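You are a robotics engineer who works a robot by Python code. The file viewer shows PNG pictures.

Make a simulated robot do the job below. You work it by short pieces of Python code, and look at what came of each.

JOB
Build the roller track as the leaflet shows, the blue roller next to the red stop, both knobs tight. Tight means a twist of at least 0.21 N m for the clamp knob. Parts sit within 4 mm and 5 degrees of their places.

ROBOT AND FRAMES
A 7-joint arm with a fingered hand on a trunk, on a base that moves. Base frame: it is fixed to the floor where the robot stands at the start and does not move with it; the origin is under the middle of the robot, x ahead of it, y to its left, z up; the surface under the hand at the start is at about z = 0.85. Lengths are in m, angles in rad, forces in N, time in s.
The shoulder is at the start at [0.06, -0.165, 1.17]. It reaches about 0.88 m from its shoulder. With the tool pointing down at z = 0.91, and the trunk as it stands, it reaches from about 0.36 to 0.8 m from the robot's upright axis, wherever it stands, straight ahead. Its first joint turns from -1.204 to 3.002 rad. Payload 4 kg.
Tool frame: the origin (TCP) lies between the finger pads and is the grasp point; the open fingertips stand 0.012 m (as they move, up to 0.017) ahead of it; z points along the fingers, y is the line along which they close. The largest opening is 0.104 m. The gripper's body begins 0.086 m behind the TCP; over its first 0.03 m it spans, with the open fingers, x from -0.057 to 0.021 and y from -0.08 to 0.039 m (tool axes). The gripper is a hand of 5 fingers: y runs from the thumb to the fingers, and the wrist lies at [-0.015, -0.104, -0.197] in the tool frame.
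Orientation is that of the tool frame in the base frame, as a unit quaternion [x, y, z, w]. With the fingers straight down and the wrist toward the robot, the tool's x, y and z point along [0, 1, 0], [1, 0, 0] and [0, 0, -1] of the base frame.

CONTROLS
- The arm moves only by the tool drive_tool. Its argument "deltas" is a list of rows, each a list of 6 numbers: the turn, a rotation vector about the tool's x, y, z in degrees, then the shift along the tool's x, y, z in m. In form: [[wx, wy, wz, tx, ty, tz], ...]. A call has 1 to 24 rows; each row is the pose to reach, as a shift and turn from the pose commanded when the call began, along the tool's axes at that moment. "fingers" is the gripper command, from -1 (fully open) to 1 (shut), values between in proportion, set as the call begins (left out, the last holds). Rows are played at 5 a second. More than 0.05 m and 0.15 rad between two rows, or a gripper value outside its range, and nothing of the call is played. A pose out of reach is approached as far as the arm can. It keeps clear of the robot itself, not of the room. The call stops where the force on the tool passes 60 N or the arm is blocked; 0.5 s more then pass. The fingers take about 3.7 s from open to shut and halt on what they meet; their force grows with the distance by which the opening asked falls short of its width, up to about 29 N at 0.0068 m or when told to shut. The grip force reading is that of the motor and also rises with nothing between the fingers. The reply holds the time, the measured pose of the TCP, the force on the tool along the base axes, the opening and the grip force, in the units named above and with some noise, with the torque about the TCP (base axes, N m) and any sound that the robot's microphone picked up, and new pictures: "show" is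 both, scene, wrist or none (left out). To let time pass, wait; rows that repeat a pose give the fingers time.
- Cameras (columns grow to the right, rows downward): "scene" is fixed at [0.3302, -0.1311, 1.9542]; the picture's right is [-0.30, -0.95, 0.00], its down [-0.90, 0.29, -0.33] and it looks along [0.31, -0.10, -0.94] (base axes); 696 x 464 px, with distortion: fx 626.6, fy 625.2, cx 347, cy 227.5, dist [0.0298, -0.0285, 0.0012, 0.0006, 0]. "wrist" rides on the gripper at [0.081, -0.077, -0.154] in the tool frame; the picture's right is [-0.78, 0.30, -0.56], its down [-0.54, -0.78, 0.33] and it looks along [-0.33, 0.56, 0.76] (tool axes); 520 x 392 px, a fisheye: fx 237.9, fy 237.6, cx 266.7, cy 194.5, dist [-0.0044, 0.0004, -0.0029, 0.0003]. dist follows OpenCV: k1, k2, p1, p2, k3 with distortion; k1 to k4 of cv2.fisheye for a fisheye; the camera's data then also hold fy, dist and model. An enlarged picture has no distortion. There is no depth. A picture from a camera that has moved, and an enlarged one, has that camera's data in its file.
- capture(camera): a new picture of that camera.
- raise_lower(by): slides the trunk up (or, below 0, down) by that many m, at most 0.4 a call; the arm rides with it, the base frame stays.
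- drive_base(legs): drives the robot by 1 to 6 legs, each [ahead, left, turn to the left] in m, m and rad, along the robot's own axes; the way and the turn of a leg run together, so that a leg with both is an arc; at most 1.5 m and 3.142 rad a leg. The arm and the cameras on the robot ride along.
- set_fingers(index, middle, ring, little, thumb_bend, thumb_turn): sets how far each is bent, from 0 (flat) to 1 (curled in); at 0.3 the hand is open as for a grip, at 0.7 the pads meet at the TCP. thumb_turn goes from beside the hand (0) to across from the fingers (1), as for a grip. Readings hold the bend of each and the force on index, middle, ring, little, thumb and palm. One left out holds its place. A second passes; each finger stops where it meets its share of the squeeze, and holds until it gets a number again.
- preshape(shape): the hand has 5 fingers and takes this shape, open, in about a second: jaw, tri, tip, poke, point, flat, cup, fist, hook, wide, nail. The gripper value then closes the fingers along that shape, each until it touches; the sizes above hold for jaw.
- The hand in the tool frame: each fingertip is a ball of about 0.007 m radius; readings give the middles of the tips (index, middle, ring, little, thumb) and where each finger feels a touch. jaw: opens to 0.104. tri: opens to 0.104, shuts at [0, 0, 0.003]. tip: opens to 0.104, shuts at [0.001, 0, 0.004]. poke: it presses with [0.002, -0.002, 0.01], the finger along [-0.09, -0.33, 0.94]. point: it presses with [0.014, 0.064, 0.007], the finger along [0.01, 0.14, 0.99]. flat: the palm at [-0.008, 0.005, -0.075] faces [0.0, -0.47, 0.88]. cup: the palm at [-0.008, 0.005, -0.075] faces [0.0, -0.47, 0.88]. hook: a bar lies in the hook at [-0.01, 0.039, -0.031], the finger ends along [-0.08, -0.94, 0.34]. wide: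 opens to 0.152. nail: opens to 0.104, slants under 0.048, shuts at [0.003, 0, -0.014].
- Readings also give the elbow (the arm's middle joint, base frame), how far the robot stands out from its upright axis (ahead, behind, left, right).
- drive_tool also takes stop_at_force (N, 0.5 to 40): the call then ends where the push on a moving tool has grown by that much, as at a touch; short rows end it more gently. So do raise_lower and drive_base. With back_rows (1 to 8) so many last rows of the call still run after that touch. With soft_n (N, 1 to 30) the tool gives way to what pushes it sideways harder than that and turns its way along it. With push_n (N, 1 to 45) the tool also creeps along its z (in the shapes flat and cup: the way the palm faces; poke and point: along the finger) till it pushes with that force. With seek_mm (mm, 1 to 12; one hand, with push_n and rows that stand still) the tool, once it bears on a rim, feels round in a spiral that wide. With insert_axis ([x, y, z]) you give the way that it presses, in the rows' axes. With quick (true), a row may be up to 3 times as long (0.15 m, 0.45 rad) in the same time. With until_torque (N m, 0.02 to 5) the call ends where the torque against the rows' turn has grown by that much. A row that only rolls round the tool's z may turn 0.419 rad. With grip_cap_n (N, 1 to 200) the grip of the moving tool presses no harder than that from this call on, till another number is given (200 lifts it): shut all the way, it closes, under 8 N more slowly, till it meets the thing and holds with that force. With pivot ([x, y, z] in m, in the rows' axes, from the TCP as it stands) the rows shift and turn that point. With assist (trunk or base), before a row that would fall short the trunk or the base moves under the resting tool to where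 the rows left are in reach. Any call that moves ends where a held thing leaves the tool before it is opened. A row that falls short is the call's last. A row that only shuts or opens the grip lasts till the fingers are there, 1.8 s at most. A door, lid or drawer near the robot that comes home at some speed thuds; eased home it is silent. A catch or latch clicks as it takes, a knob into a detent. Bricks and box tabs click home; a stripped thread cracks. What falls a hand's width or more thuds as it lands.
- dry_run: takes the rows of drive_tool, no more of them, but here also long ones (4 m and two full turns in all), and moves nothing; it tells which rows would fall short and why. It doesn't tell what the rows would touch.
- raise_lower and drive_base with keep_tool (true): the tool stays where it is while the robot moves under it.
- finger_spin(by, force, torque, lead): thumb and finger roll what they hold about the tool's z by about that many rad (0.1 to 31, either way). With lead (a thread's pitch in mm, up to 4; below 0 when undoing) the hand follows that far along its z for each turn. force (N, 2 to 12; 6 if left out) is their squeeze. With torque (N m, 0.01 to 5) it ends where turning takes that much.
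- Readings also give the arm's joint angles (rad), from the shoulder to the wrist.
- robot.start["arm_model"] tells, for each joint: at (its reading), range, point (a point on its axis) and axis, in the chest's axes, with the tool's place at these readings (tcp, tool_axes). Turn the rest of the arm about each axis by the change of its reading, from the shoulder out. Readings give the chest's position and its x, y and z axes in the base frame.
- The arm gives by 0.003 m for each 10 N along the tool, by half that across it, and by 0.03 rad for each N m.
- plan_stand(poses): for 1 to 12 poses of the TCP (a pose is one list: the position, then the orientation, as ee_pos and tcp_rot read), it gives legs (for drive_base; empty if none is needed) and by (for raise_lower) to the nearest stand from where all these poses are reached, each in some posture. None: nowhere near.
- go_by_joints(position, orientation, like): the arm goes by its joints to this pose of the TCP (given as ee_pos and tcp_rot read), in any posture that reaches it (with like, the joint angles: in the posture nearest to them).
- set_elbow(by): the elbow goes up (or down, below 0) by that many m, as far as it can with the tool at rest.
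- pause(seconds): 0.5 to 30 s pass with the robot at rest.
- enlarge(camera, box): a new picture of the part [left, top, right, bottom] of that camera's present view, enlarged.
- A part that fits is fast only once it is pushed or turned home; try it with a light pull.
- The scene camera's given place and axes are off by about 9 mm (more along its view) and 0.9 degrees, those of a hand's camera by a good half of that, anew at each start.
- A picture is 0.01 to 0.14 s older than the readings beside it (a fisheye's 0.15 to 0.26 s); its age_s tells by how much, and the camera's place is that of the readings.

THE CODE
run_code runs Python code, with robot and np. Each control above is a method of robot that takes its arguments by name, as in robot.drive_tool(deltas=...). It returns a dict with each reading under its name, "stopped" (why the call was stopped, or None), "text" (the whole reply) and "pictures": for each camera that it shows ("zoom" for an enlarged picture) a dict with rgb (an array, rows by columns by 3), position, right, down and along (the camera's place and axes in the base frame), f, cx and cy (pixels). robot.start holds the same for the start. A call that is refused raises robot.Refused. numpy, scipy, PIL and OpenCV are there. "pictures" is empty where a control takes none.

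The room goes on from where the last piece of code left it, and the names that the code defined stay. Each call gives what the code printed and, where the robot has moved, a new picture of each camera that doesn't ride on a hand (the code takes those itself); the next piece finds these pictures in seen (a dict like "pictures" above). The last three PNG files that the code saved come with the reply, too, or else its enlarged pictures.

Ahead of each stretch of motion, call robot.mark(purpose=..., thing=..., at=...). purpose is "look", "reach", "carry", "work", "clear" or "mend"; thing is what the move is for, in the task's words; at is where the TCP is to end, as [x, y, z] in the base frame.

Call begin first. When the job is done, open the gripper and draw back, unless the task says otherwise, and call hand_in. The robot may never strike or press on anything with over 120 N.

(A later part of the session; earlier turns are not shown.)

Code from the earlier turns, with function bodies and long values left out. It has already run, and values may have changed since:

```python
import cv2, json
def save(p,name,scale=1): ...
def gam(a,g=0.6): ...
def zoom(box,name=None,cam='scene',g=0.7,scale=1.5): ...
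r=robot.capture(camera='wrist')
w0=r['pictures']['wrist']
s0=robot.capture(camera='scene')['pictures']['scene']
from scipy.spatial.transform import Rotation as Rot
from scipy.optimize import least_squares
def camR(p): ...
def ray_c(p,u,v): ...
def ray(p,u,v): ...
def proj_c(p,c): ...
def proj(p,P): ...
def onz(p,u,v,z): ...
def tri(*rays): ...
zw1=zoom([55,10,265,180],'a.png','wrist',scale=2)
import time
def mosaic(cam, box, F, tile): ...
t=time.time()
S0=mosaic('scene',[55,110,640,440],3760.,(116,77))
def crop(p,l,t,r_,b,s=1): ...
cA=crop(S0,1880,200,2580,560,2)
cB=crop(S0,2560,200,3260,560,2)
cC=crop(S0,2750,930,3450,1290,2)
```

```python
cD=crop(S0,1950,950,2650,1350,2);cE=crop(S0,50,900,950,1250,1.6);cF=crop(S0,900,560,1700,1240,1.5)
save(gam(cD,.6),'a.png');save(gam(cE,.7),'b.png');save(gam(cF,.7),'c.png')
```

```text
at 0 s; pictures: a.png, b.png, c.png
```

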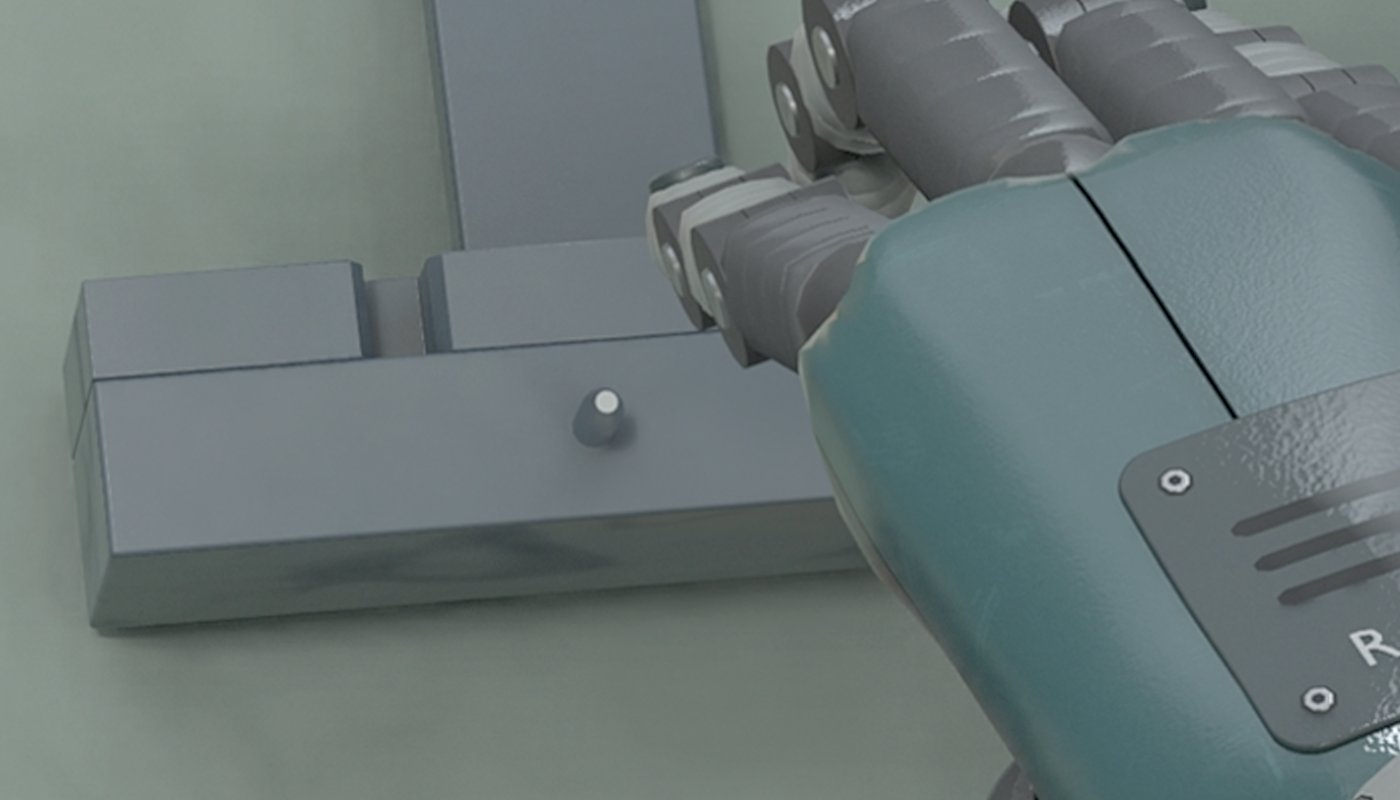

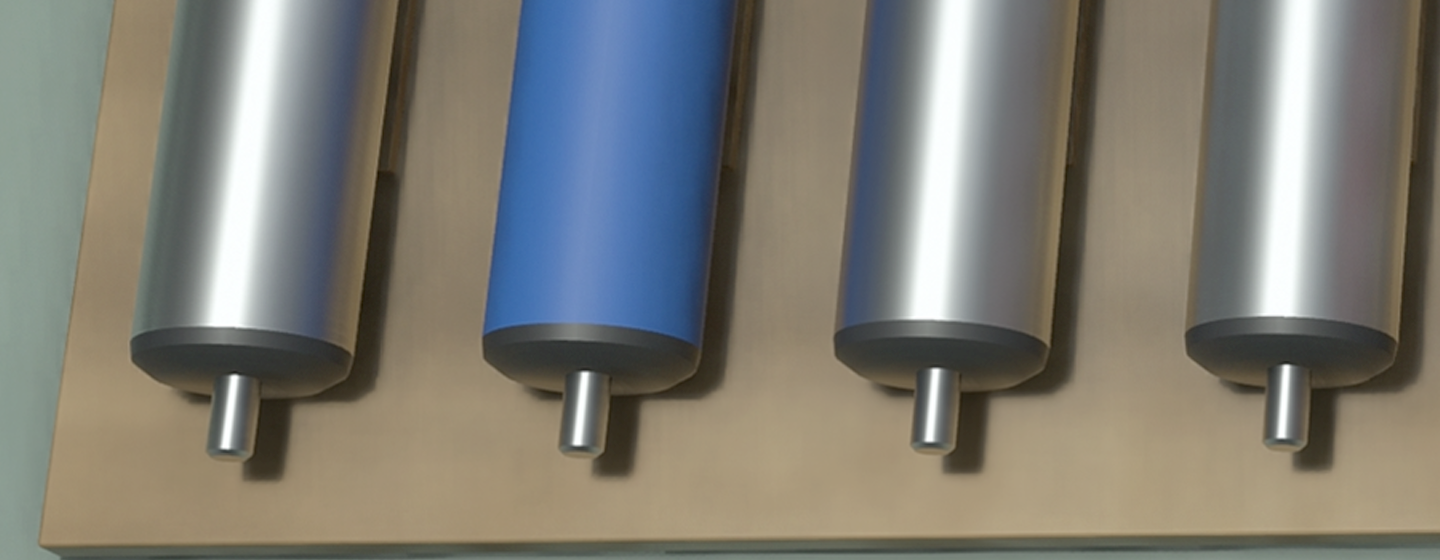

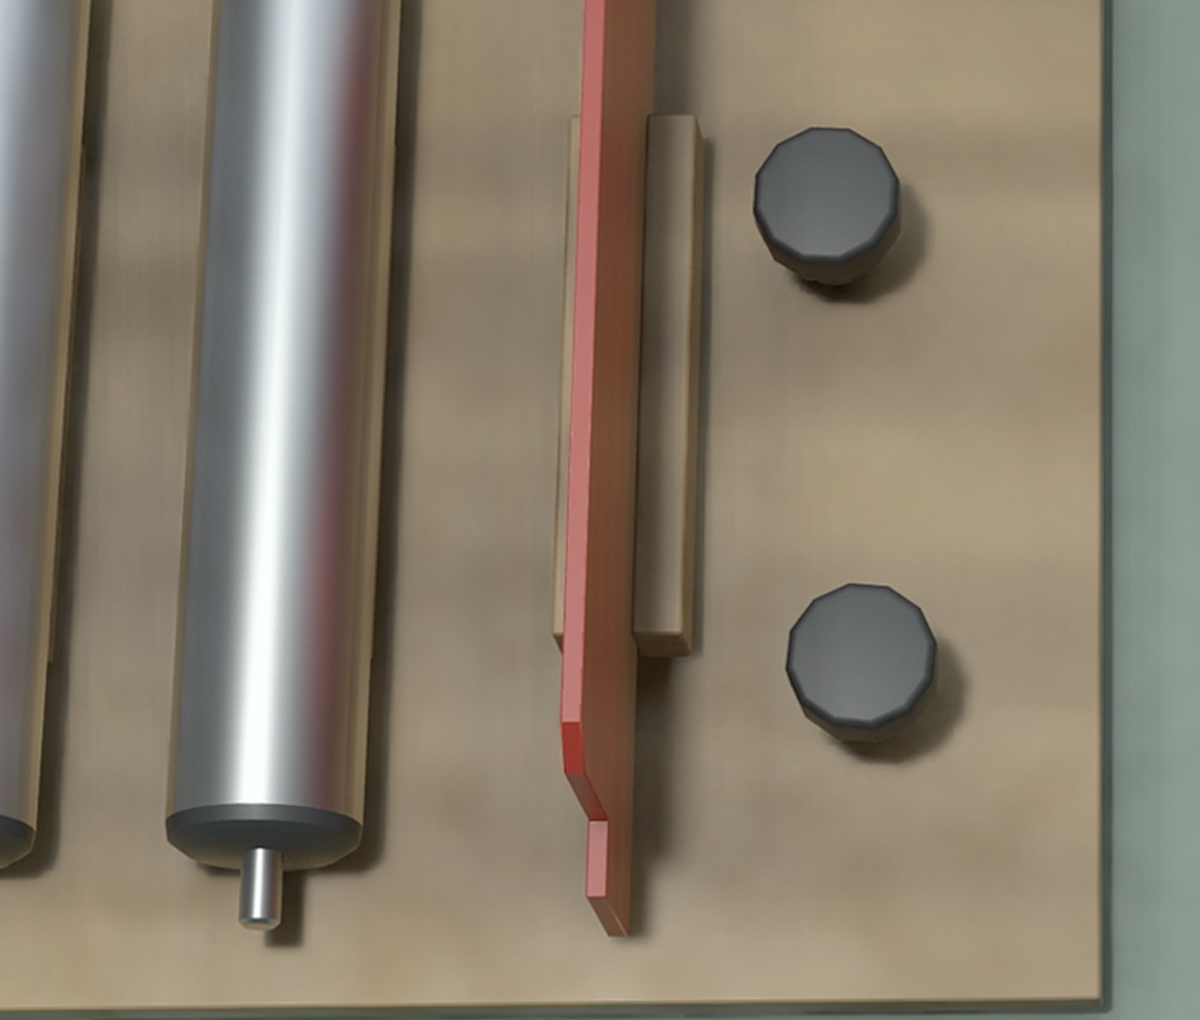

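```python
cG=crop(S0,170,10,970,520,1.8);cH=crop(S0,900,10,1700,520,1.8)
save(gam(cG,.7),'a.png');save(gam(cH,.7),'b.png')
W0=mosaic('wrist',[130,85,335,335],1430.,(86,65)); print(W0['rgb'].shape)
save(gam(W0,.7),'c.png',0.7)
```

```text
(2075, 1568, 3)
at 0 s; pictures: a.png, b.png, c.png
```

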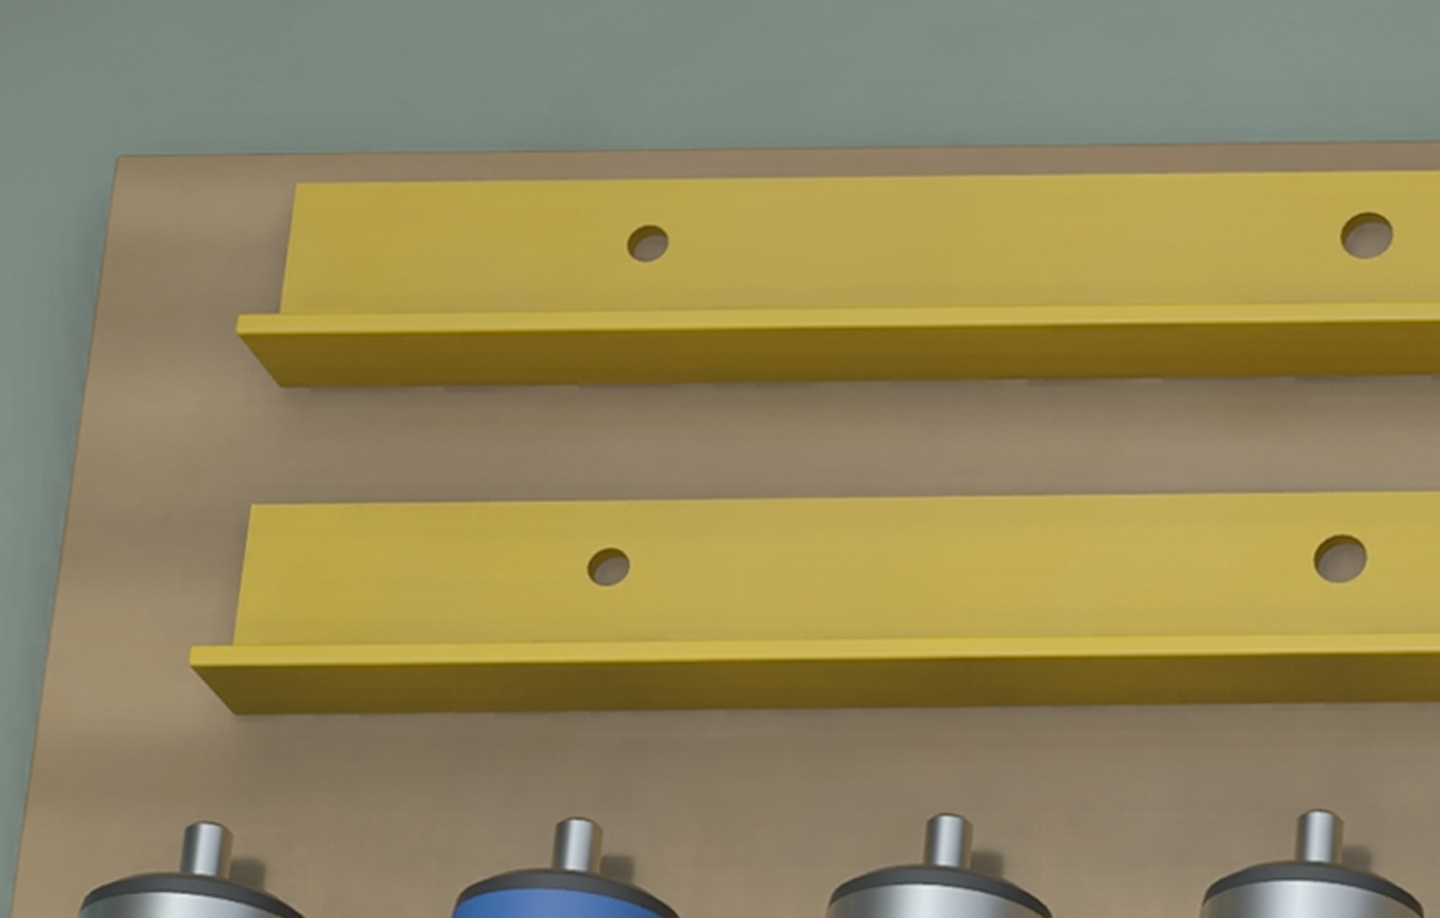

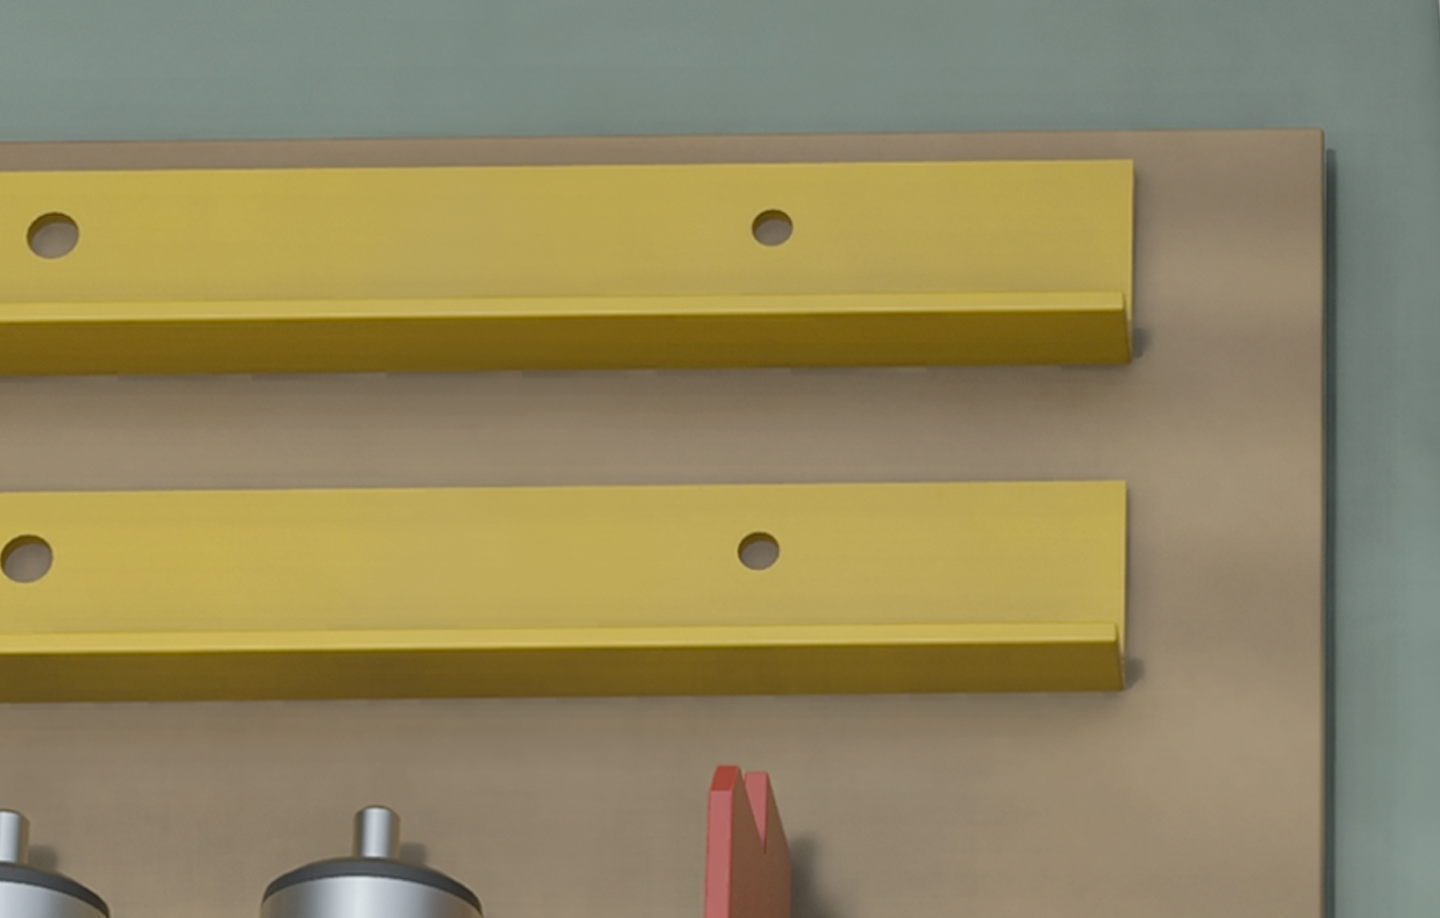

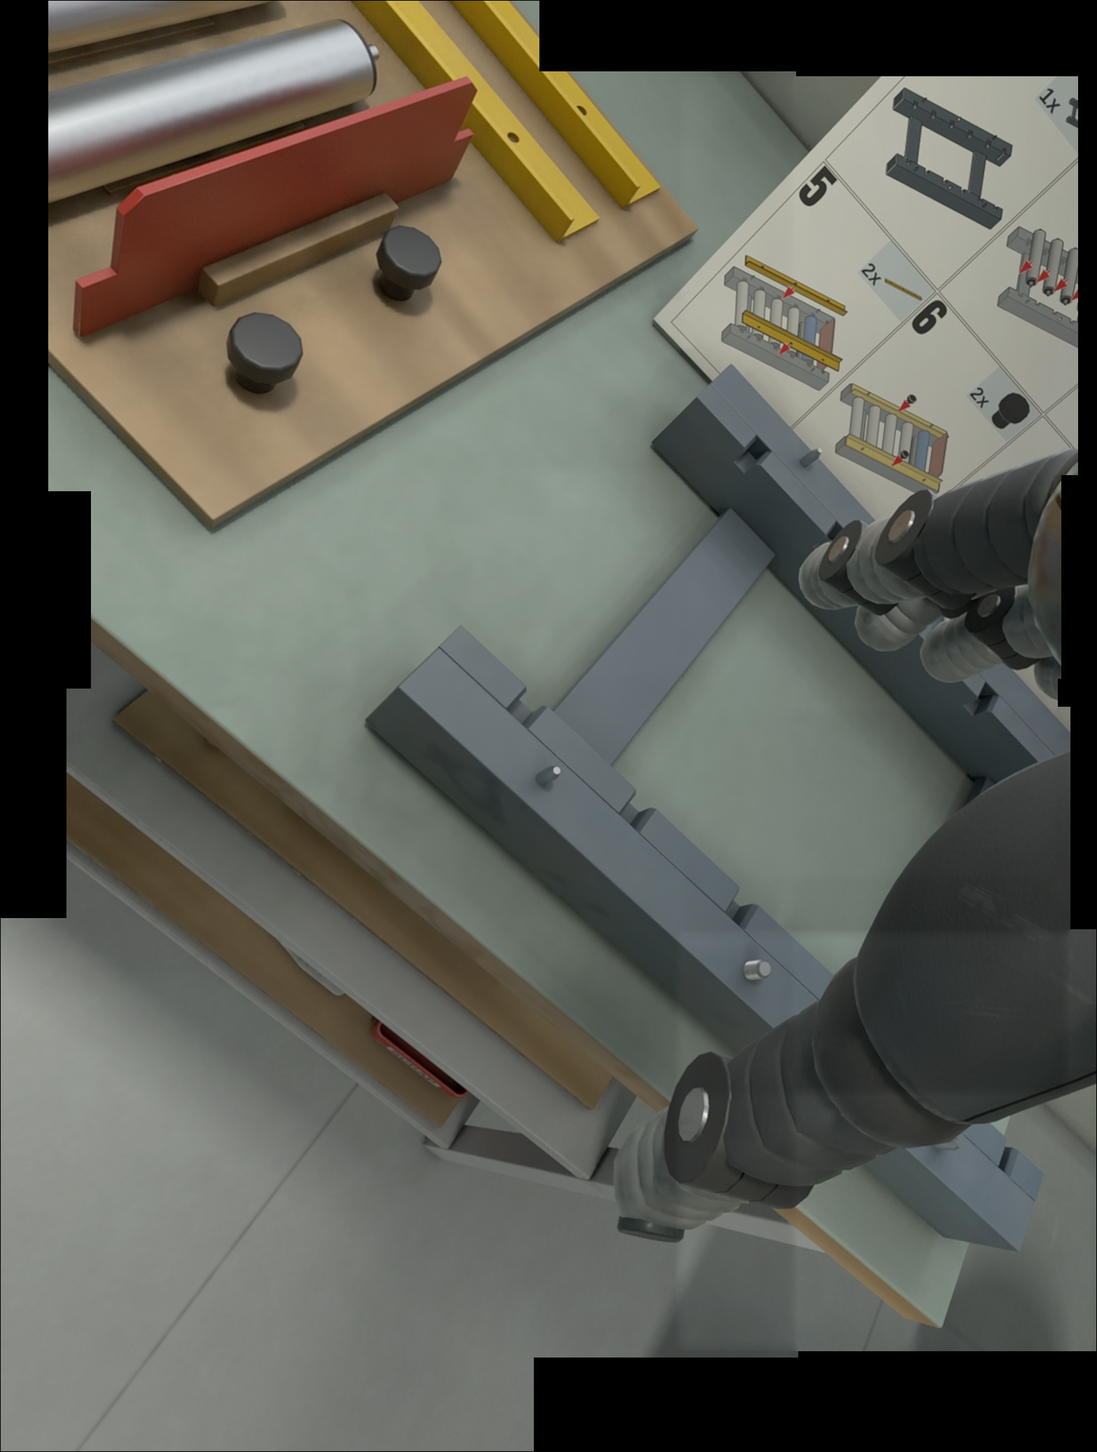

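```python
def Rz(a): c,s=np.cos(a),np.sin(a); return np.array([[c,-s,0],[s,c,0],[0,0,1.]])
PR=dict(zt=.865,fx=.6,fy=-.47,fa=-.235,L=.175,wi=.093,wm=.107,wo=.132,H=.048,a=.11,wp=.118,hp=.015,hs=.014,s1=.133,pit=.064,sw=.0065,sb=.0045,sd=.014,ss=-.15,ssw=.005,ssb=.0025,ssd=.035,
        bx=.79,by=0.,ba=-.30,bw=.19,bl=.225,bt=.004)
for c in 'sw':
    for i in range(6): PR[f'{c}c{i}']=0.
def F_(q,X,Y,Z): return Rz(q['fa'])@np.array([X,Y,Z])+[q['fx'],q['fy'],q['zt']]
def B_(q,X,Y,Z): return Rz(q['ba'])@np.array([X,Y,Z])+[q['bx'],q['by'],q['zt']+q['bt']]
def iswrist(p): return p['position'][2]<1.7
def campose(p,q=None):
    q=q or PR;c='w' if iswrist(p) else 's';R=camR(p)
    U,_,Vt=np.linalg.svd(R);R=U@Vt
    o=np.array(p['position'])+R@np.array([q[c+'c3'],q[c+'c4'],q[c+'c5']]);R=R@Rot.from_rotvec([q[c+'c0'],q[c+'c1'],q[c+'c2']]).as_matrix()
    v=p.get('view')
    if v and v+'_0' in q:
        dR=Rot.from_rotvec([q[v+'_0'],q[v+'_1'],q[v+'_2']]).as_matrix();R=dR@R;o=o+[q[v+'_3'],q[v+'_4'],q[v+'_5']]
    return o,R
def cor(p,q=None):
    o,R=campose(p,q);d=dict(p);d.update(position=o,right=R[:,0],down=R[:,1],along=R[:,2]);return d
OBS=[]
def ob(p,u,v,expr,sig=1.): OBS.append((p,ray_c(p,u,v),compile(expr,'e','eval'),expr,sig))
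def ev(code,q):
    return eval(code,{'F':lambda *a:F_(q,*a),'B':lambda *a:B_(q,*a),'np':np,'P':lambda n:np.array([q[n+'x'],q[n+'y'],q[n+'z']])},q)
def slot(p,i,sg,bl,br,fl,fr):
    Y=f's1-{i}*pit' if i<5 else 'ss'; w='sw' if i<5 else 'ssw'
    for uv,X,s in ((bl,'wm','+'),(br,'wm','-'),(fl,'wi','+'),(fr,'wi','-')): ob(p,*uv,f'F({sg}{X},{Y}{s}{w},H)')
for u,v,e in [(66,259,'F(wo,L,H)'),(81,406,'F(wm,L,H)'),(90,493,'F(wi,L,H)'),(77,629,'F(wi,L,0)'),(537.5,252,'F(wp,a,H+hp)'),(406,506,'F(wi,s1-sb,H-sd)'),(352,509,'F(wi,s1+sb,H-sd)'),(848,473,'F(wi,s1-pit-sb,H-sd)'),(1287,439,'F(wi,s1-2*pit-sb,H-sd)')]: ob(cA,u,v,e)
slot(cA,0,'',(331,389),(416,382),(341,474),(427,467));slot(cA,1,'',(777,356),(860,349),(788,441),(873,434));slot(cA,2,'',(1219,323),(1302,316),(1233,407),(1318,401))
slot(cB,3,'',(301,290),(383,283),(316,374),(401,367));slot(cB,4,'',(742,256),(825,250),(759,341),(843,334));slot(cB,5,'',(1129,227),(1190,222),(1148,311),(1209,306))
for u,v,e in [(26,199.5,'F(wp,0,H+hs)'),(364,405,'F(wi,s1-3*pit-sb,H-sd)'),(804,372,'F(wi,s1-4*pit-sb,H-sd)'),(747,376,'F(wi,s1-4*pit+sb,H-sd)'),(1113,405,'F(wi,ss-ssb,H-ssd)'),(1081,408,'F(wi,ss+ssb,H-ssd)'),(884,123.5,'F(wp,-a,H+hp)'),(1283,64,'F(wo,-L,H)'),(1316,210,'F(wm,-L,H)'),(1338,296,'F(wi,-L,H)'),(1217,437,'F(wi,-L,0)')]: ob(cB,u,v,e)
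slot(cC,3,'-',(184,285),(275,277),(167,188),(257,182));slot(cC,4,'-',(655,247),(746,239),(637,151),(725,144));slot(cC,5,'-',(1070,214),(1136,208),(1049,118),(1114,113))
for u,v,e in [(1252,102,'F(-wi,-L,H)'),(1274,199,'F(-wm,-L,H)'),(1311,370,'F(-wo,-L,H)'),(1167,452,'F(-wo,-L,0)'),(848.5,294.5,'F(-wp,-a,H+hp)')]: ob(cC,u,v,e)
slot(cD,0,'-',(362,358),(452,350),(350,261),(440,254))
for u,v,e in [(83,282,'F(-wi,L,H)'),(93,380,'F(-wm,L,H)'),(113,553,'F(-wo,L,H)'),(92,627,'F(-wo,L,0)'),(606.5,402,'F(-wp,a,H+hp)')]: ob(cD,u,v,e)
ob(cE,41,545,'B(-bw,bl,0)');ob(cF,1101,998,'B(-bw,-bl,0)');ob(cG,118,156,'B(bw,bl,0)');ob(cH,1323,129,'B(bw,-bl,0)')
for u,v,e in [(213,525,'B(-bw,-bl,0)'),(697,232,'B(bw,-bl,0)'),(461,625,'F(-wi,L,H)'),(439,647,'F(-wm,L,H)'),(399,686,'F(-wo,L,H)'),(365,721,'F(-wo,L,0)'),(556.5,770,'F(-wp,a,H+hp)'),(763.5,969,'F(-wp,0,H+hs)'),(731,365,'F(wo,L,H)'),(697,398,'F(wi,L,H)'),(652,443,'F(wi,L,0)'),(1019,1250,'F(-wo,-L,H)'),(1043,1173,'F(-wi,-L,H)'),(819,451,'F(wp,a,H+hp)')]:
    ob(W0,(u+.5)/.7-.5,(v+.5)/.7-.5,e,1.5)
for n,cs,s,w in [('k1',cF,(827,193),(410,253)),('k2',cF,(862,655),(265,343)),('h1',cH,(759,551),(513,137)),('h2',cH,(772.5,227.5),(581,110)),('r1',cH,(1126,481),(599,220)),('r2',cH,(1133,160),(660,187))]:
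    P,_=tri(ray(cs,*s),ray(W0,w[0]/.7,w[1]/.7));PR.update({n+'x':P[0],n+'y':P[1],n+'z':P[2]})
    ob(cs,*s,f'P("{n}")');ob(W0,(w[0]+.5)/.7-.5,(w[1]+.5)/.7-.5,f'P("{n}")',1.5)
PRI={**{f'sc{i}':(0,.009) for i in range(3)},'sc3':(0,.005),'sc4':(0,.005),'sc5':(0,.009),**{f'wc{i}':(0,.005) for i in range(3)},'wc3':(0,.003),'wc4':(0,.003),'wc5':(0,.005)}
def resid_pts(q,obs):
    out=[];cache={}
    for p,d,code,e,sig in obs:
        if id(p) not in cache: cache[id(p)]=campose(p,q)
        o,R=cache[id(p)];c=(ev(code,q)-o)@R;c/=np.linalg.norm(c)
        out.append((c-d)*p['f']/sig)
    return np.array(out)
def solve(keys,fun,loss='soft_l1',pri=None):
    pri=PRI if pri is None else pri
    def f(x):
        q=dict(PR);q.update(zip(keys,x))
        return np.concatenate([np.ravel(fun(q)),[(q[k]-m)/s for k,(m,s) in pri.items() if k in keys]])
    r=least_squares(f,[PR[k] for k in keys],loss=loss,f_scale=2.,x_scale=1e-3)
    PR.update(zip(keys,map(float,r.x)))
    sd=np.sqrt(np.diag(np.linalg.pinv(r.jac.T@r.jac)))
    return dict(zip(keys,sd))
sd=solve(list(PR),lambda q:resid_pts(q,OBS))
print(', '.join(f'{k}={PR[k]:.4f}±{sd[k]:.4f}' for k in PR))
e=np.linalg.norm(resid_pts(PR,OBS),axis=1);print(np.sqrt((e**2).mean()),[(OBS[i][3],round(e[i],1)) for i in np.argsort(-e)[:8]])
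```

```text
zt=0.8574±0.0094, fx=0.6004±0.0052, fy=-0.4833±0.0053, fa=-0.2314±0.0045, L=0.1992±0.0029, wi=0.0999±0.0015, wm=0.1141±0.0017, wo=0.1392±0.0020, H=0.0529±0.0008, a=0.1296±0.0019, wp=0.1268±0.0019, hp=0.0163±0.0003, hs=0.0120±0.0004, s1=0.1545±0.0023, pit=0.0678±0.0010, sw=0.0064±0.0001, sb=0.0043±0.0001, sd=0.0137±0.0003, ss=-0.1747±0.0026, ssw=0.0047±0.0001, ssb=0.0025±0.0001, ssd=0.0366±0.0006, bx=0.8035±0.0076, by=0.0037±0.0046, ba=-0.3018±0.0045, bw=0.1900±0.0028, bl=0.2301±0.0034, bt=0.0022±0.0017, sc0=0.0052±0.0007, sc1=-0.0054±0.0016, sc2=0.0039±0.0043, sc3=-0.0001±0.0029, sc4=0.0032±0.0036, sc5=-0.0026±0.0085, wc0=-0.0019±0.0029, wc1=0.0003±0.0027, wc2=-0.0020±0.0036, wc3=0.0007±0.0027, wc4=-0.0007±0.0027, wc5=0.0019±0.0046, k1x=0.7192±0.0064, k1y=-0.1546±0.0034, k1z=0.8930±0.0090, k2x=0.6251±0.0053, k2y=-0.1343±0.0032, k2z=0.8940±0.0089, h1x=0.8610±0.0083, h1y=-0.1513±0.0037, h1z=0.8708±0.0094, h2x=0.9220±0.0092, h2y=-0.1709±0.0039, h2z=0.8708±0.0094, r1x=0.8558±0.0083, r1y=-0.2172±0.0037, r1z=0.8674±0.0095, r2x=0.9157±0.0091, r2y=-0.2366±0.0039, r2z=0.8696±0.0095
0.9334176672445502 [('F(wi,s1+sb,H-sd)', np.float64(2.6)), ('F(wm,-L,H)', np.float64(2.5)), ('F(wm,L,H)', np.float64(2.2)), ('F(wi,s1-pit-sb,H-sd)', np.float64(1.8)), ('F(wm,s1-3*pit-sw,H)', np.float64(1.8)), ('F(wi,L,0)', np.float64(1.7)), ('F(-wo,L,H)', np.float64(1.6)), ('P("k1")', np.float64(1.6))]
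at 0 s; pictures: none, as the robot has not moved
```

```python
def toB(P,q=None): q=q or PR; return Rz(q['ba']).T@(np.array(P)-[q['bx'],q['by'],q['zt']+q['bt']])
def toF(P,q=None): q=q or PR; return Rz(q['fa']).T@(np.array(P)-[q['fx'],q['fy'],q['zt']])
zb=PR['zt']+.005
for p,uv in [(cE,(229,458)),(cE,(581,455)),(cE,(934,451)),(cE,(1285,448)),(cF,(260,927))]: print('near tip',toB(onz(cor(p),*uv,zb+.02)))
for p,uv in [(cG,(208,821)),(cG,(578,817)),(cG,(948,813)),(cG,(1320,809)),(cH,(376,806))]: print('far tip',toB(onz(cor(p),*uv,zb+.0235)))
for p,uv in [(cF,(262,820)),(cH,(368,856))]: print('body end',toB(onz(cor(p),*uv,zb+.04)))
for p,uv in [(cF,(166,825)),(cF,(363,825))]: print('side',toB(onz(cor(p),*uv,zb+.02)))
w=lambda u,v: ray(cor(W0),(u+.5)/.7-.5,(v+.5)/.7-.5)
for n,p,uv,wv in [('stop top near',cF,(581,722),(142,189)),('stop top far',cH,(731,791),(470,79)),('shoulder near',cF,(605,897),(80,284)),('shoulder far',cH,(768,772),(473,132)),('bottom near',cF,(628,936),(83,336)),('holder',cF,(683,632),(217,283)),('flange top',cH,(1115,641),(572,220)),('flange bot',cH,(1122,690),(561,239))]:
    P,e=tri(ray(cor(p),*uv),w(*wv));print(n,toB(P),e)
print('table corner',onz(cor(cC),1354,673,PR['zt']),onz(cor(s0),0,381,PR['zt']))
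for uv in [(344,162),(559,144)]: print('leaflet bottom',onz(cor(s0),*uv,PR['zt']),toF(onz(cor(s0),*uv,PR['zt'])))
P,e=tri(ray(cor(s0),334,9),ray(cor(w0),323,49));print('leaflet top',P,toF(P),e)
zoom([0,320,696,464],'a.png',g=.55,scale=2)
zoom([0,100,260,390],'b.png','wrist',g=.55,scale=1.6)
```

```text
near tip [-0.179   0.1876  0.0228]
near tip [-0.1791  0.1236  0.0228]
near tip [-0.179   0.0595  0.0228]
near tip [-0.1791 -0.0043  0.0228]
near tip [-0.1792 -0.0683  0.0228]
far tip [0.0465 0.1867 0.0263]
far tip [0.0465 0.123  0.0263]
far tip [0.0465 0.0593 0.0263]
far tip [ 0.0465 -0.0047  0.0263]
far tip [ 0.0463 -0.0684  0.0263]
body end [-0.1628 -0.0713  0.0428]
body end [ 0.03   -0.0706  0.0428]
side [-0.1588 -0.0489  0.0228]
side [-0.1592 -0.0873  0.0228]
stop top near [-0.1574 -0.1382  0.0932] [0.0002, 0.0002]
stop top far [ 0.0205 -0.1374  0.09  ] [0.0004, 0.0004]
shoulder near [-0.1795 -0.1378  0.0466] [0.0002, 0.0002]
shoulder far [ 0.0434 -0.1379  0.0455] [0.0002, 0.0002]
bottom near [-0.1781 -0.1382  0.0091] [0.0007, 0.0007]
holder [-0.1224 -0.1488  0.0266] [0.0004, 0.0004]
flange top [ 0.0749 -0.1956  0.029 ] [0.0004, 0.0004]
flange bot [ 0.0725 -0.1964  0.0142] [0.001, 0.001]
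table corner [ 0.3808 -0.6569  0.8574] [0.6163 0.4064 0.8574]
leaflet bottom [ 0.8282 -0.2775  0.8574] [0.1746 0.2526 0.    ]
leaflet bottom [ 0.736  -0.6857  0.8574] [ 0.1784 -0.1659  0.    ]
leaflet top [ 0.9744 -0.309   1.1171] [0.3241 0.2554 0.2597] [0.0011, 0.0011]
at 0 s; pictures: a.png, b.png
```

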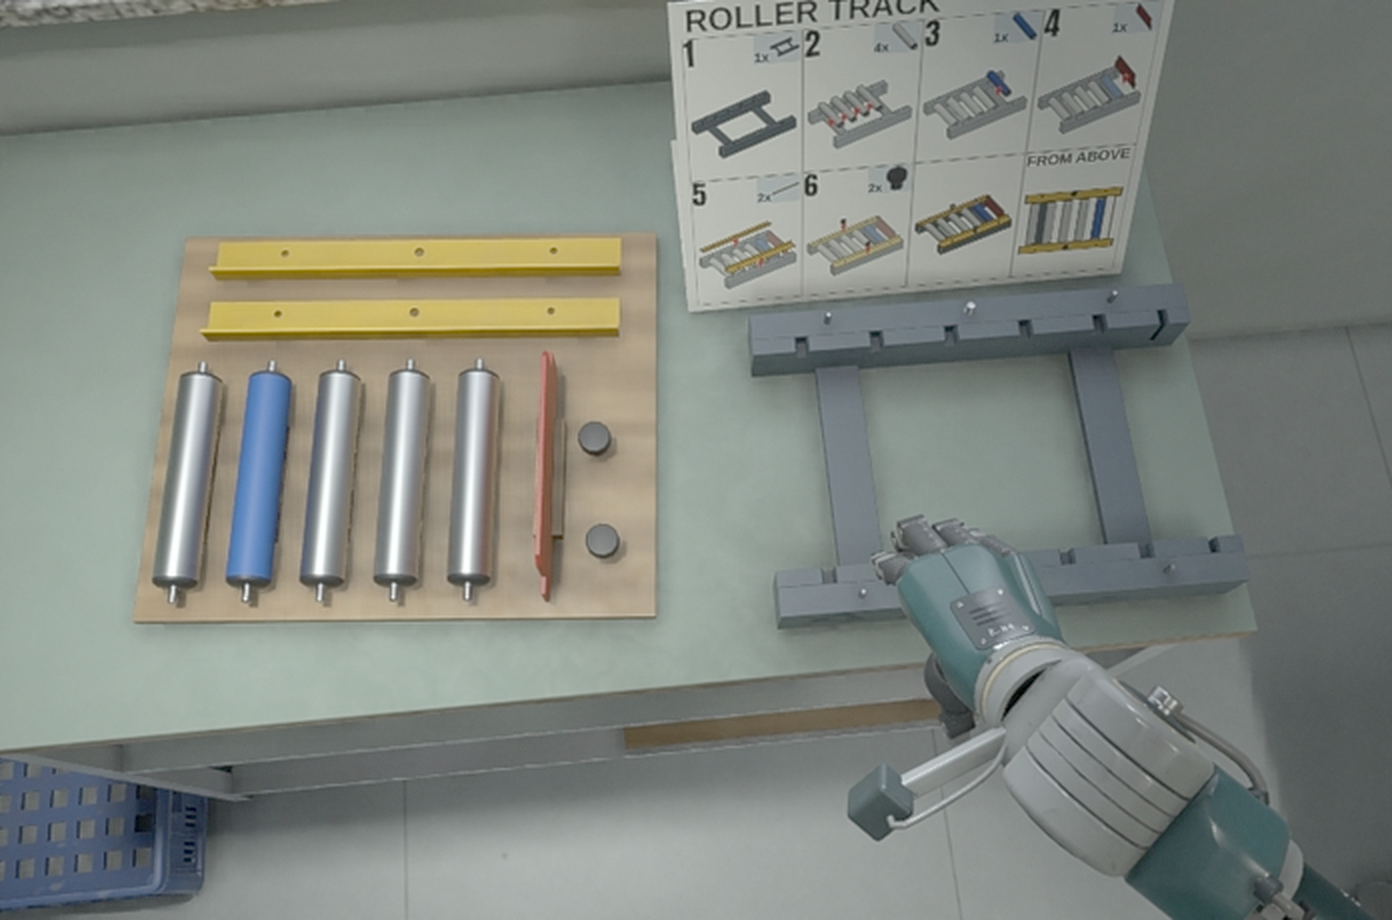

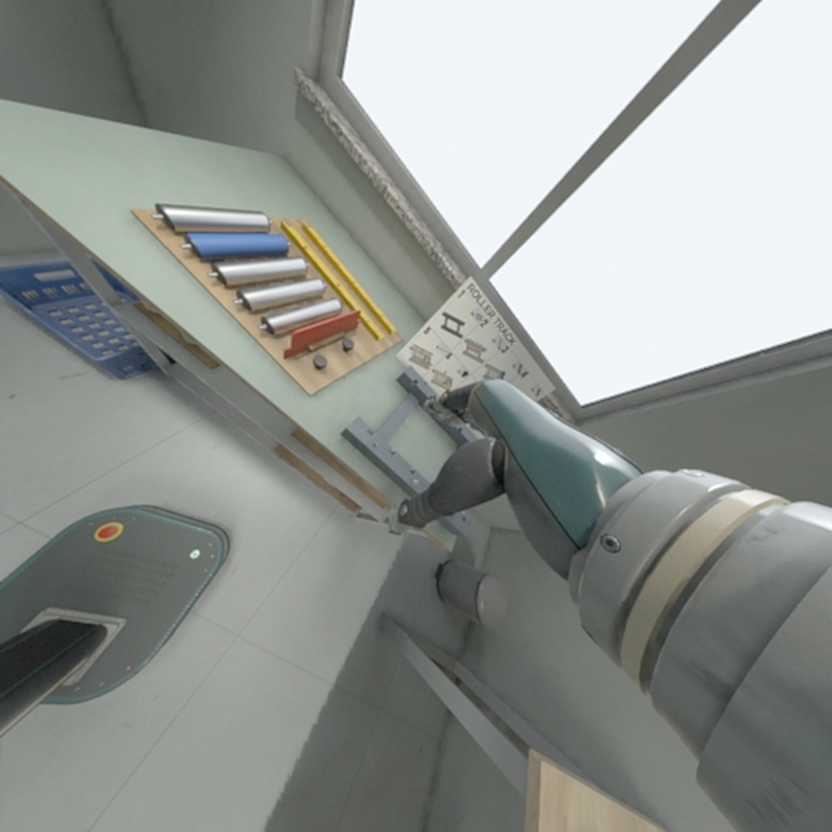

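```python
AM=robot.start['arm_model'];q0=np.array(AM['at']);RNG=np.array(AM['range']);AP=np.array(AM['point']);AX=np.array(AM['axis']);AX/=np.linalg.norm(AX,axis=1)[:,None]
T0=np.array(AM['tcp']);R0=np.array(AM['tool_axes']).T
U,_,Vt=np.linalg.svd(R0);R0=U@Vt
def rod(a,t):
    K=np.array([[0,-a[2],a[1]],[a[2],0,-a[0]],[-a[1],a[0],0]]);return np.eye(3)+np.sin(t)*K+(1-np.cos(t))*K@K
def fk(qj):
    R=np.eye(3);t=np.zeros(3);pts=[];axs=[]
    for i in range(7):
        p=R@AP[i]+t;a=R@AX[i];pts.append(p);axs.append(a)
        dR=rod(a,qj[i]-q0[i]);R=dR@R;t=dR@(t-p)+p
    return R@T0+t,R@R0,np.array(pts),np.array(axs)
def ik(p,R,qs,it=60,null=.15):
    qj=np.array(qs,float);mid=RNG.mean(1);hw=(RNG[:,1]-RNG[:,0])/2
    for k in range(it):
        pp,RR,pts,axs=fk(qj);e=np.r_[p-pp,.3*Rot.from_matrix(R@RR.T).as_rotvec()]
        J=np.r_[np.cross(axs,pp-pts).T,.3*axs.T];Ji=J.T@np.linalg.inv(J@J.T+1e-4*np.eye(6))
        dq=Ji@e
        if k<it-8: dq+=(np.eye(7)-Ji@J)@(-null*((qj-mid)/hw)**5)
        qj=np.clip(qj+dq*min(1,.3/max(abs(dq).max(),1e-9)),RNG[:,0],RNG[:,1])
    pp,RR,pts,_=fk(qj)
    return qj,np.linalg.norm(np.r_[p-pp,.3*Rot.from_matrix(R@RR.T).as_rotvec()]),np.minimum(qj-RNG[:,0],RNG[:,1]-qj).min(),pts[3]
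def Rdown(a): # tool y along heading a, z down
    y=np.array([np.cos(a),np.sin(a),0]);z=np.array([0,0,-1.]);return np.array([np.cross(y,z),y,z]).T
q=PR;ba,fa=q['ba'],q['fa'];h=np.pi/2
POS={'rollR':(B_(q,-.066,-.068,.02),ba+h),'rollL':(B_(q,-.066,.187,.02),ba+h),'slot1':(F_(q,0,.155,.043),fa+h),'stop':(F_(q,0,-.175,.08),fa+h),
 'railA':(B_(q,.075,0,.02),ba),'railB':(B_(q,.139,0,.02),ba),'farplace':(F_(q,.102,0,.07),fa),'nearplace':(F_(q,-.102,0,.07),fa+np.pi),'railArev':(B_(q,.075,0,.02),ba+np.pi),'nearplace0':(F_(q,-.102,0,.07),fa),
 'knobnear':(F_(q,-.127,0,.08),fa+.6)}
def test(st,zc,verbose=True):
    Rb=Rz(st[2]);o=np.array([st[0],st[1],zc]);res={}
    for n,(p,a) in POS.items():
        qj=q0
        for s in np.linspace(.25,1,4): qj,e,m,el=ik(T0+(Rb.T@(p-o)-T0)*s,Rdown((a-st[2])*s),qj,it=20 if s<1 else 50)
        res[n]=(e,m)
        if verbose: print(f'{n:11s}',np.round(qj,2),round(e,4),round(m,2),np.round(Rb@el+o,2))
    return res
for st,zc in [((.16,-.1,-.235),1.17),((.16,-.1,-.235),1.3),((.17,-.05,-.5),1.3),((.14,-.2,-.235),1.3)]:
    print(st,zc);test(st,zc)
pose=lambda p,R: [float(x) for x in np.r_[p,Rot.from_matrix(R).as_quat()]]
print(robot.plan_stand(poses=[pose(p,Rdown(a)) for n,(p,a) in POS.items() if n not in('railArev',)])['text'])
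```

```text
(0.16, -0.1, -0.235) 1.17
rollR       [-1.15  2.57  1.02  1.57  2.2  -0.43 -0.55] 0.2786 0.0 [ 0.41 -0.5   1.28]
rollL       [-1.15  2.57  1.16  1.5   1.64 -0.4   0.22] 0.5668 0.0 [ 0.41 -0.5   1.28]
slot1       [-1.15  2.4   0.76  1.63  2.63 -0.75 -1.39] 0.0179 0.0 [ 0.37 -0.54  1.26]
stop        [-1.15  2.15  0.61  0.88  2.78 -1.49 -2.02] 0.0263 0.0 [ 0.3  -0.58  1.24]
railA       [-1.15  2.57  1.1   1.49  1.07 -1.13  1.92] 0.4866 0.0 [ 0.41 -0.5   1.28]
railB       [-1.15  2.57  1.08  1.34  1.12 -1.04  1.81] 0.5239 0.0 [ 0.41 -0.5   1.28]
farplace    [-0.96  2.35  0.49  1.66  1.35 -0.47  1.01] 0.0 0.19 [ 0.33 -0.55  1.3 ]
nearplace   [-1.05  2.33  0.66  1.67  2.27 -1.6  -2.63] 0.0 0.1 [ 0.34 -0.55  1.28]
railArev    [-1.15  2.57  1.1   0.8   2.59 -1.54 -2.28] 0.5756 0.0 [ 0.41 -0.5   1.28]
nearplace0  [ 0.16  1.58 -0.35  2.37  0.91 -1.02  0.99] 0.0 0.14 [ 0.12 -0.61  1.17]
knobnear    [ 0.57  1.75 -0.8   2.27  1.56 -0.66 -0.02] 0.0 0.24 [ 0.09 -0.59  1.22]
(0.16, -0.1, -0.235) 1.3
rollR       [-1.15  2.57  0.87  1.59  2.13 -0.18 -0.56] 0.3794 0.0 [ 0.41 -0.5   1.41]
rollL       [-1.15  2.57  1.    1.56  0.92 -0.26  0.88] 0.6377 0.0 [ 0.41 -0.5   1.41]
slot1       [-1.15  2.53  0.6   1.53  2.86 -0.54 -1.75] 0.1541 0.0 [ 0.4  -0.51  1.4 ]
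stop        [ 0.95  0.92 -0.82  0.68  1.77 -1.67 -1.94] 0.0 0.34 [ 0.3  -0.57  1.19]
railA       [-1.15  2.57  0.95  1.55  0.85 -1.07  2.21] 0.5679 0.0 [ 0.41 -0.5   1.41]
railB       [-1.15  2.57  0.94  1.4   0.9  -0.96  2.1 ] 0.5999 0.0 [ 0.41 -0.5   1.41]
farplace    [-1.15  2.5   0.37  1.54  0.7  -0.28  1.75] 0.0607 0.0 [ 0.39 -0.52  1.4 ]
nearplace   [ 1.26  0.93 -1.65  1.54  1.77 -1.76 -2.53] 0.0 0.24 [ 0.32 -0.57  1.23]
railArev    [-1.15  2.57  0.98  0.87  2.61 -1.33 -2.36] 0.6291 0.0 [ 0.41 -0.5   1.41]
nearplace0  [ 0.13  1.36 -0.67  2.21  0.49 -0.89  1.07] 0.0 0.3 [ 0.13 -0.6   1.22]
knobnear    [ 0.33  1.55 -0.91  2.14  1.15 -0.46  0.11] 0.0 0.38 [ 0.12 -0.6   1.28]
(0.17, -0.05, -0.5) 1.3
rollR       [-1.15  2.57  0.94  1.64  2.1  -0.22 -0.64] 0.444 0.0 [ 0.3  -0.5   1.41]
rollL       [-1.15  2.57  1.07  1.74  0.72 -0.36  1.  ] 0.692 0.0 [ 0.3  -0.5   1.41]
slot1       [-1.15  2.57  0.71  1.38  2.86 -0.7  -1.79] 0.2267 0.0 [ 0.3  -0.5   1.41]
stop        [-1.15  2.51  0.66  0.58  2.86 -1.47 -2.23] 0.2915 0.0 [ 0.28 -0.51  1.4 ]
railA       [-1.15  2.57  1.02  1.73  0.73 -1.18  2.26] 0.6486 0.0 [ 0.3  -0.5   1.41]
railB       [-1.15  2.57  1.02  1.59  0.76 -1.08  2.18] 0.6827 0.0 [ 0.3  -0.5   1.41]
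farplace    [-1.15  2.57  0.54  1.35  1.24 -0.2   1.12] 0.1695 0.0 [ 0.3 -0.5  1.4]
nearplace   [-1.15  2.57  0.61  1.36  2.31 -1.4  -2.89] 0.146 0.0 [ 0.3 -0.5  1.4]
railArev    [-1.15  2.57  1.05  1.07  2.5  -1.25 -2.28] 0.6869 0.0 [ 0.3  -0.5   1.41]
nearplace0  [-1.15  2.32  0.37  2.02  0.23 -0.49  1.88] 0.0042 0.0 [ 0.22 -0.54  1.38]
knobnear    [-1.12  2.15  0.4   1.93  1.9  -0.11 -0.4 ] 0.0 0.03 [ 0.17 -0.55  1.37]
(0.14, -0.2, -0.235) 1.3
rollR       [-1.15  2.57  0.92  1.6   1.42 -0.16  0.26] 0.4741 0.0 [ 0.39 -0.6   1.41]
rollL       [-1.15  2.57  1.06  1.58  0.7  -0.38  1.19] 0.7446 0.0 [ 0.39 -0.6   1.41]
slot1       [-1.15  2.57  0.71  1.6   2.78 -0.4  -1.48] 0.1912 0.0 [ 0.38 -0.6   1.41]
stop        [ 0.76  0.97 -0.74  1.15  1.79 -1.51 -1.6 ] 0.0 0.49 [ 0.24 -0.67  1.16]
railA       [-1.15  2.57  1.02  1.57  0.87 -1.2   2.35] 0.6748 0.0 [ 0.39 -0.6   1.41]
railB       [-1.15  2.57  1.    1.43  0.9  -1.1   2.24] 0.7007 0.0 [ 0.39 -0.6   1.41]
farplace    [-1.15  2.57  0.5   1.64  0.71 -0.48  1.86] 0.0921 0.0 [ 0.38 -0.61  1.4 ]
nearplace   [-1.15  2.57  0.57  1.62  2.4  -1.21 -2.59] 0.0949 0.0 [ 0.38 -0.6   1.4 ]
railArev    [-1.15  2.57  1.03  0.91  2.61 -1.25 -2.24] 0.7048 0.0 [ 0.39 -0.6   1.41]
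nearplace0  [-1.15  2.43  0.34  2.31  0.2  -0.94  2.27] 0.0233 0.0 [ 0.35 -0.64  1.39]
knobnear    [ 0.09  1.18 -0.55  2.29  0.79 -0.9   0.33] 0.0 0.23 [ 0.12 -0.68  1.16]
legs: [[0.225, -0.075, 0.0], [0.0, 0.0, 0.524]]
by: 0.0
at 0 s; pictures: scene
```

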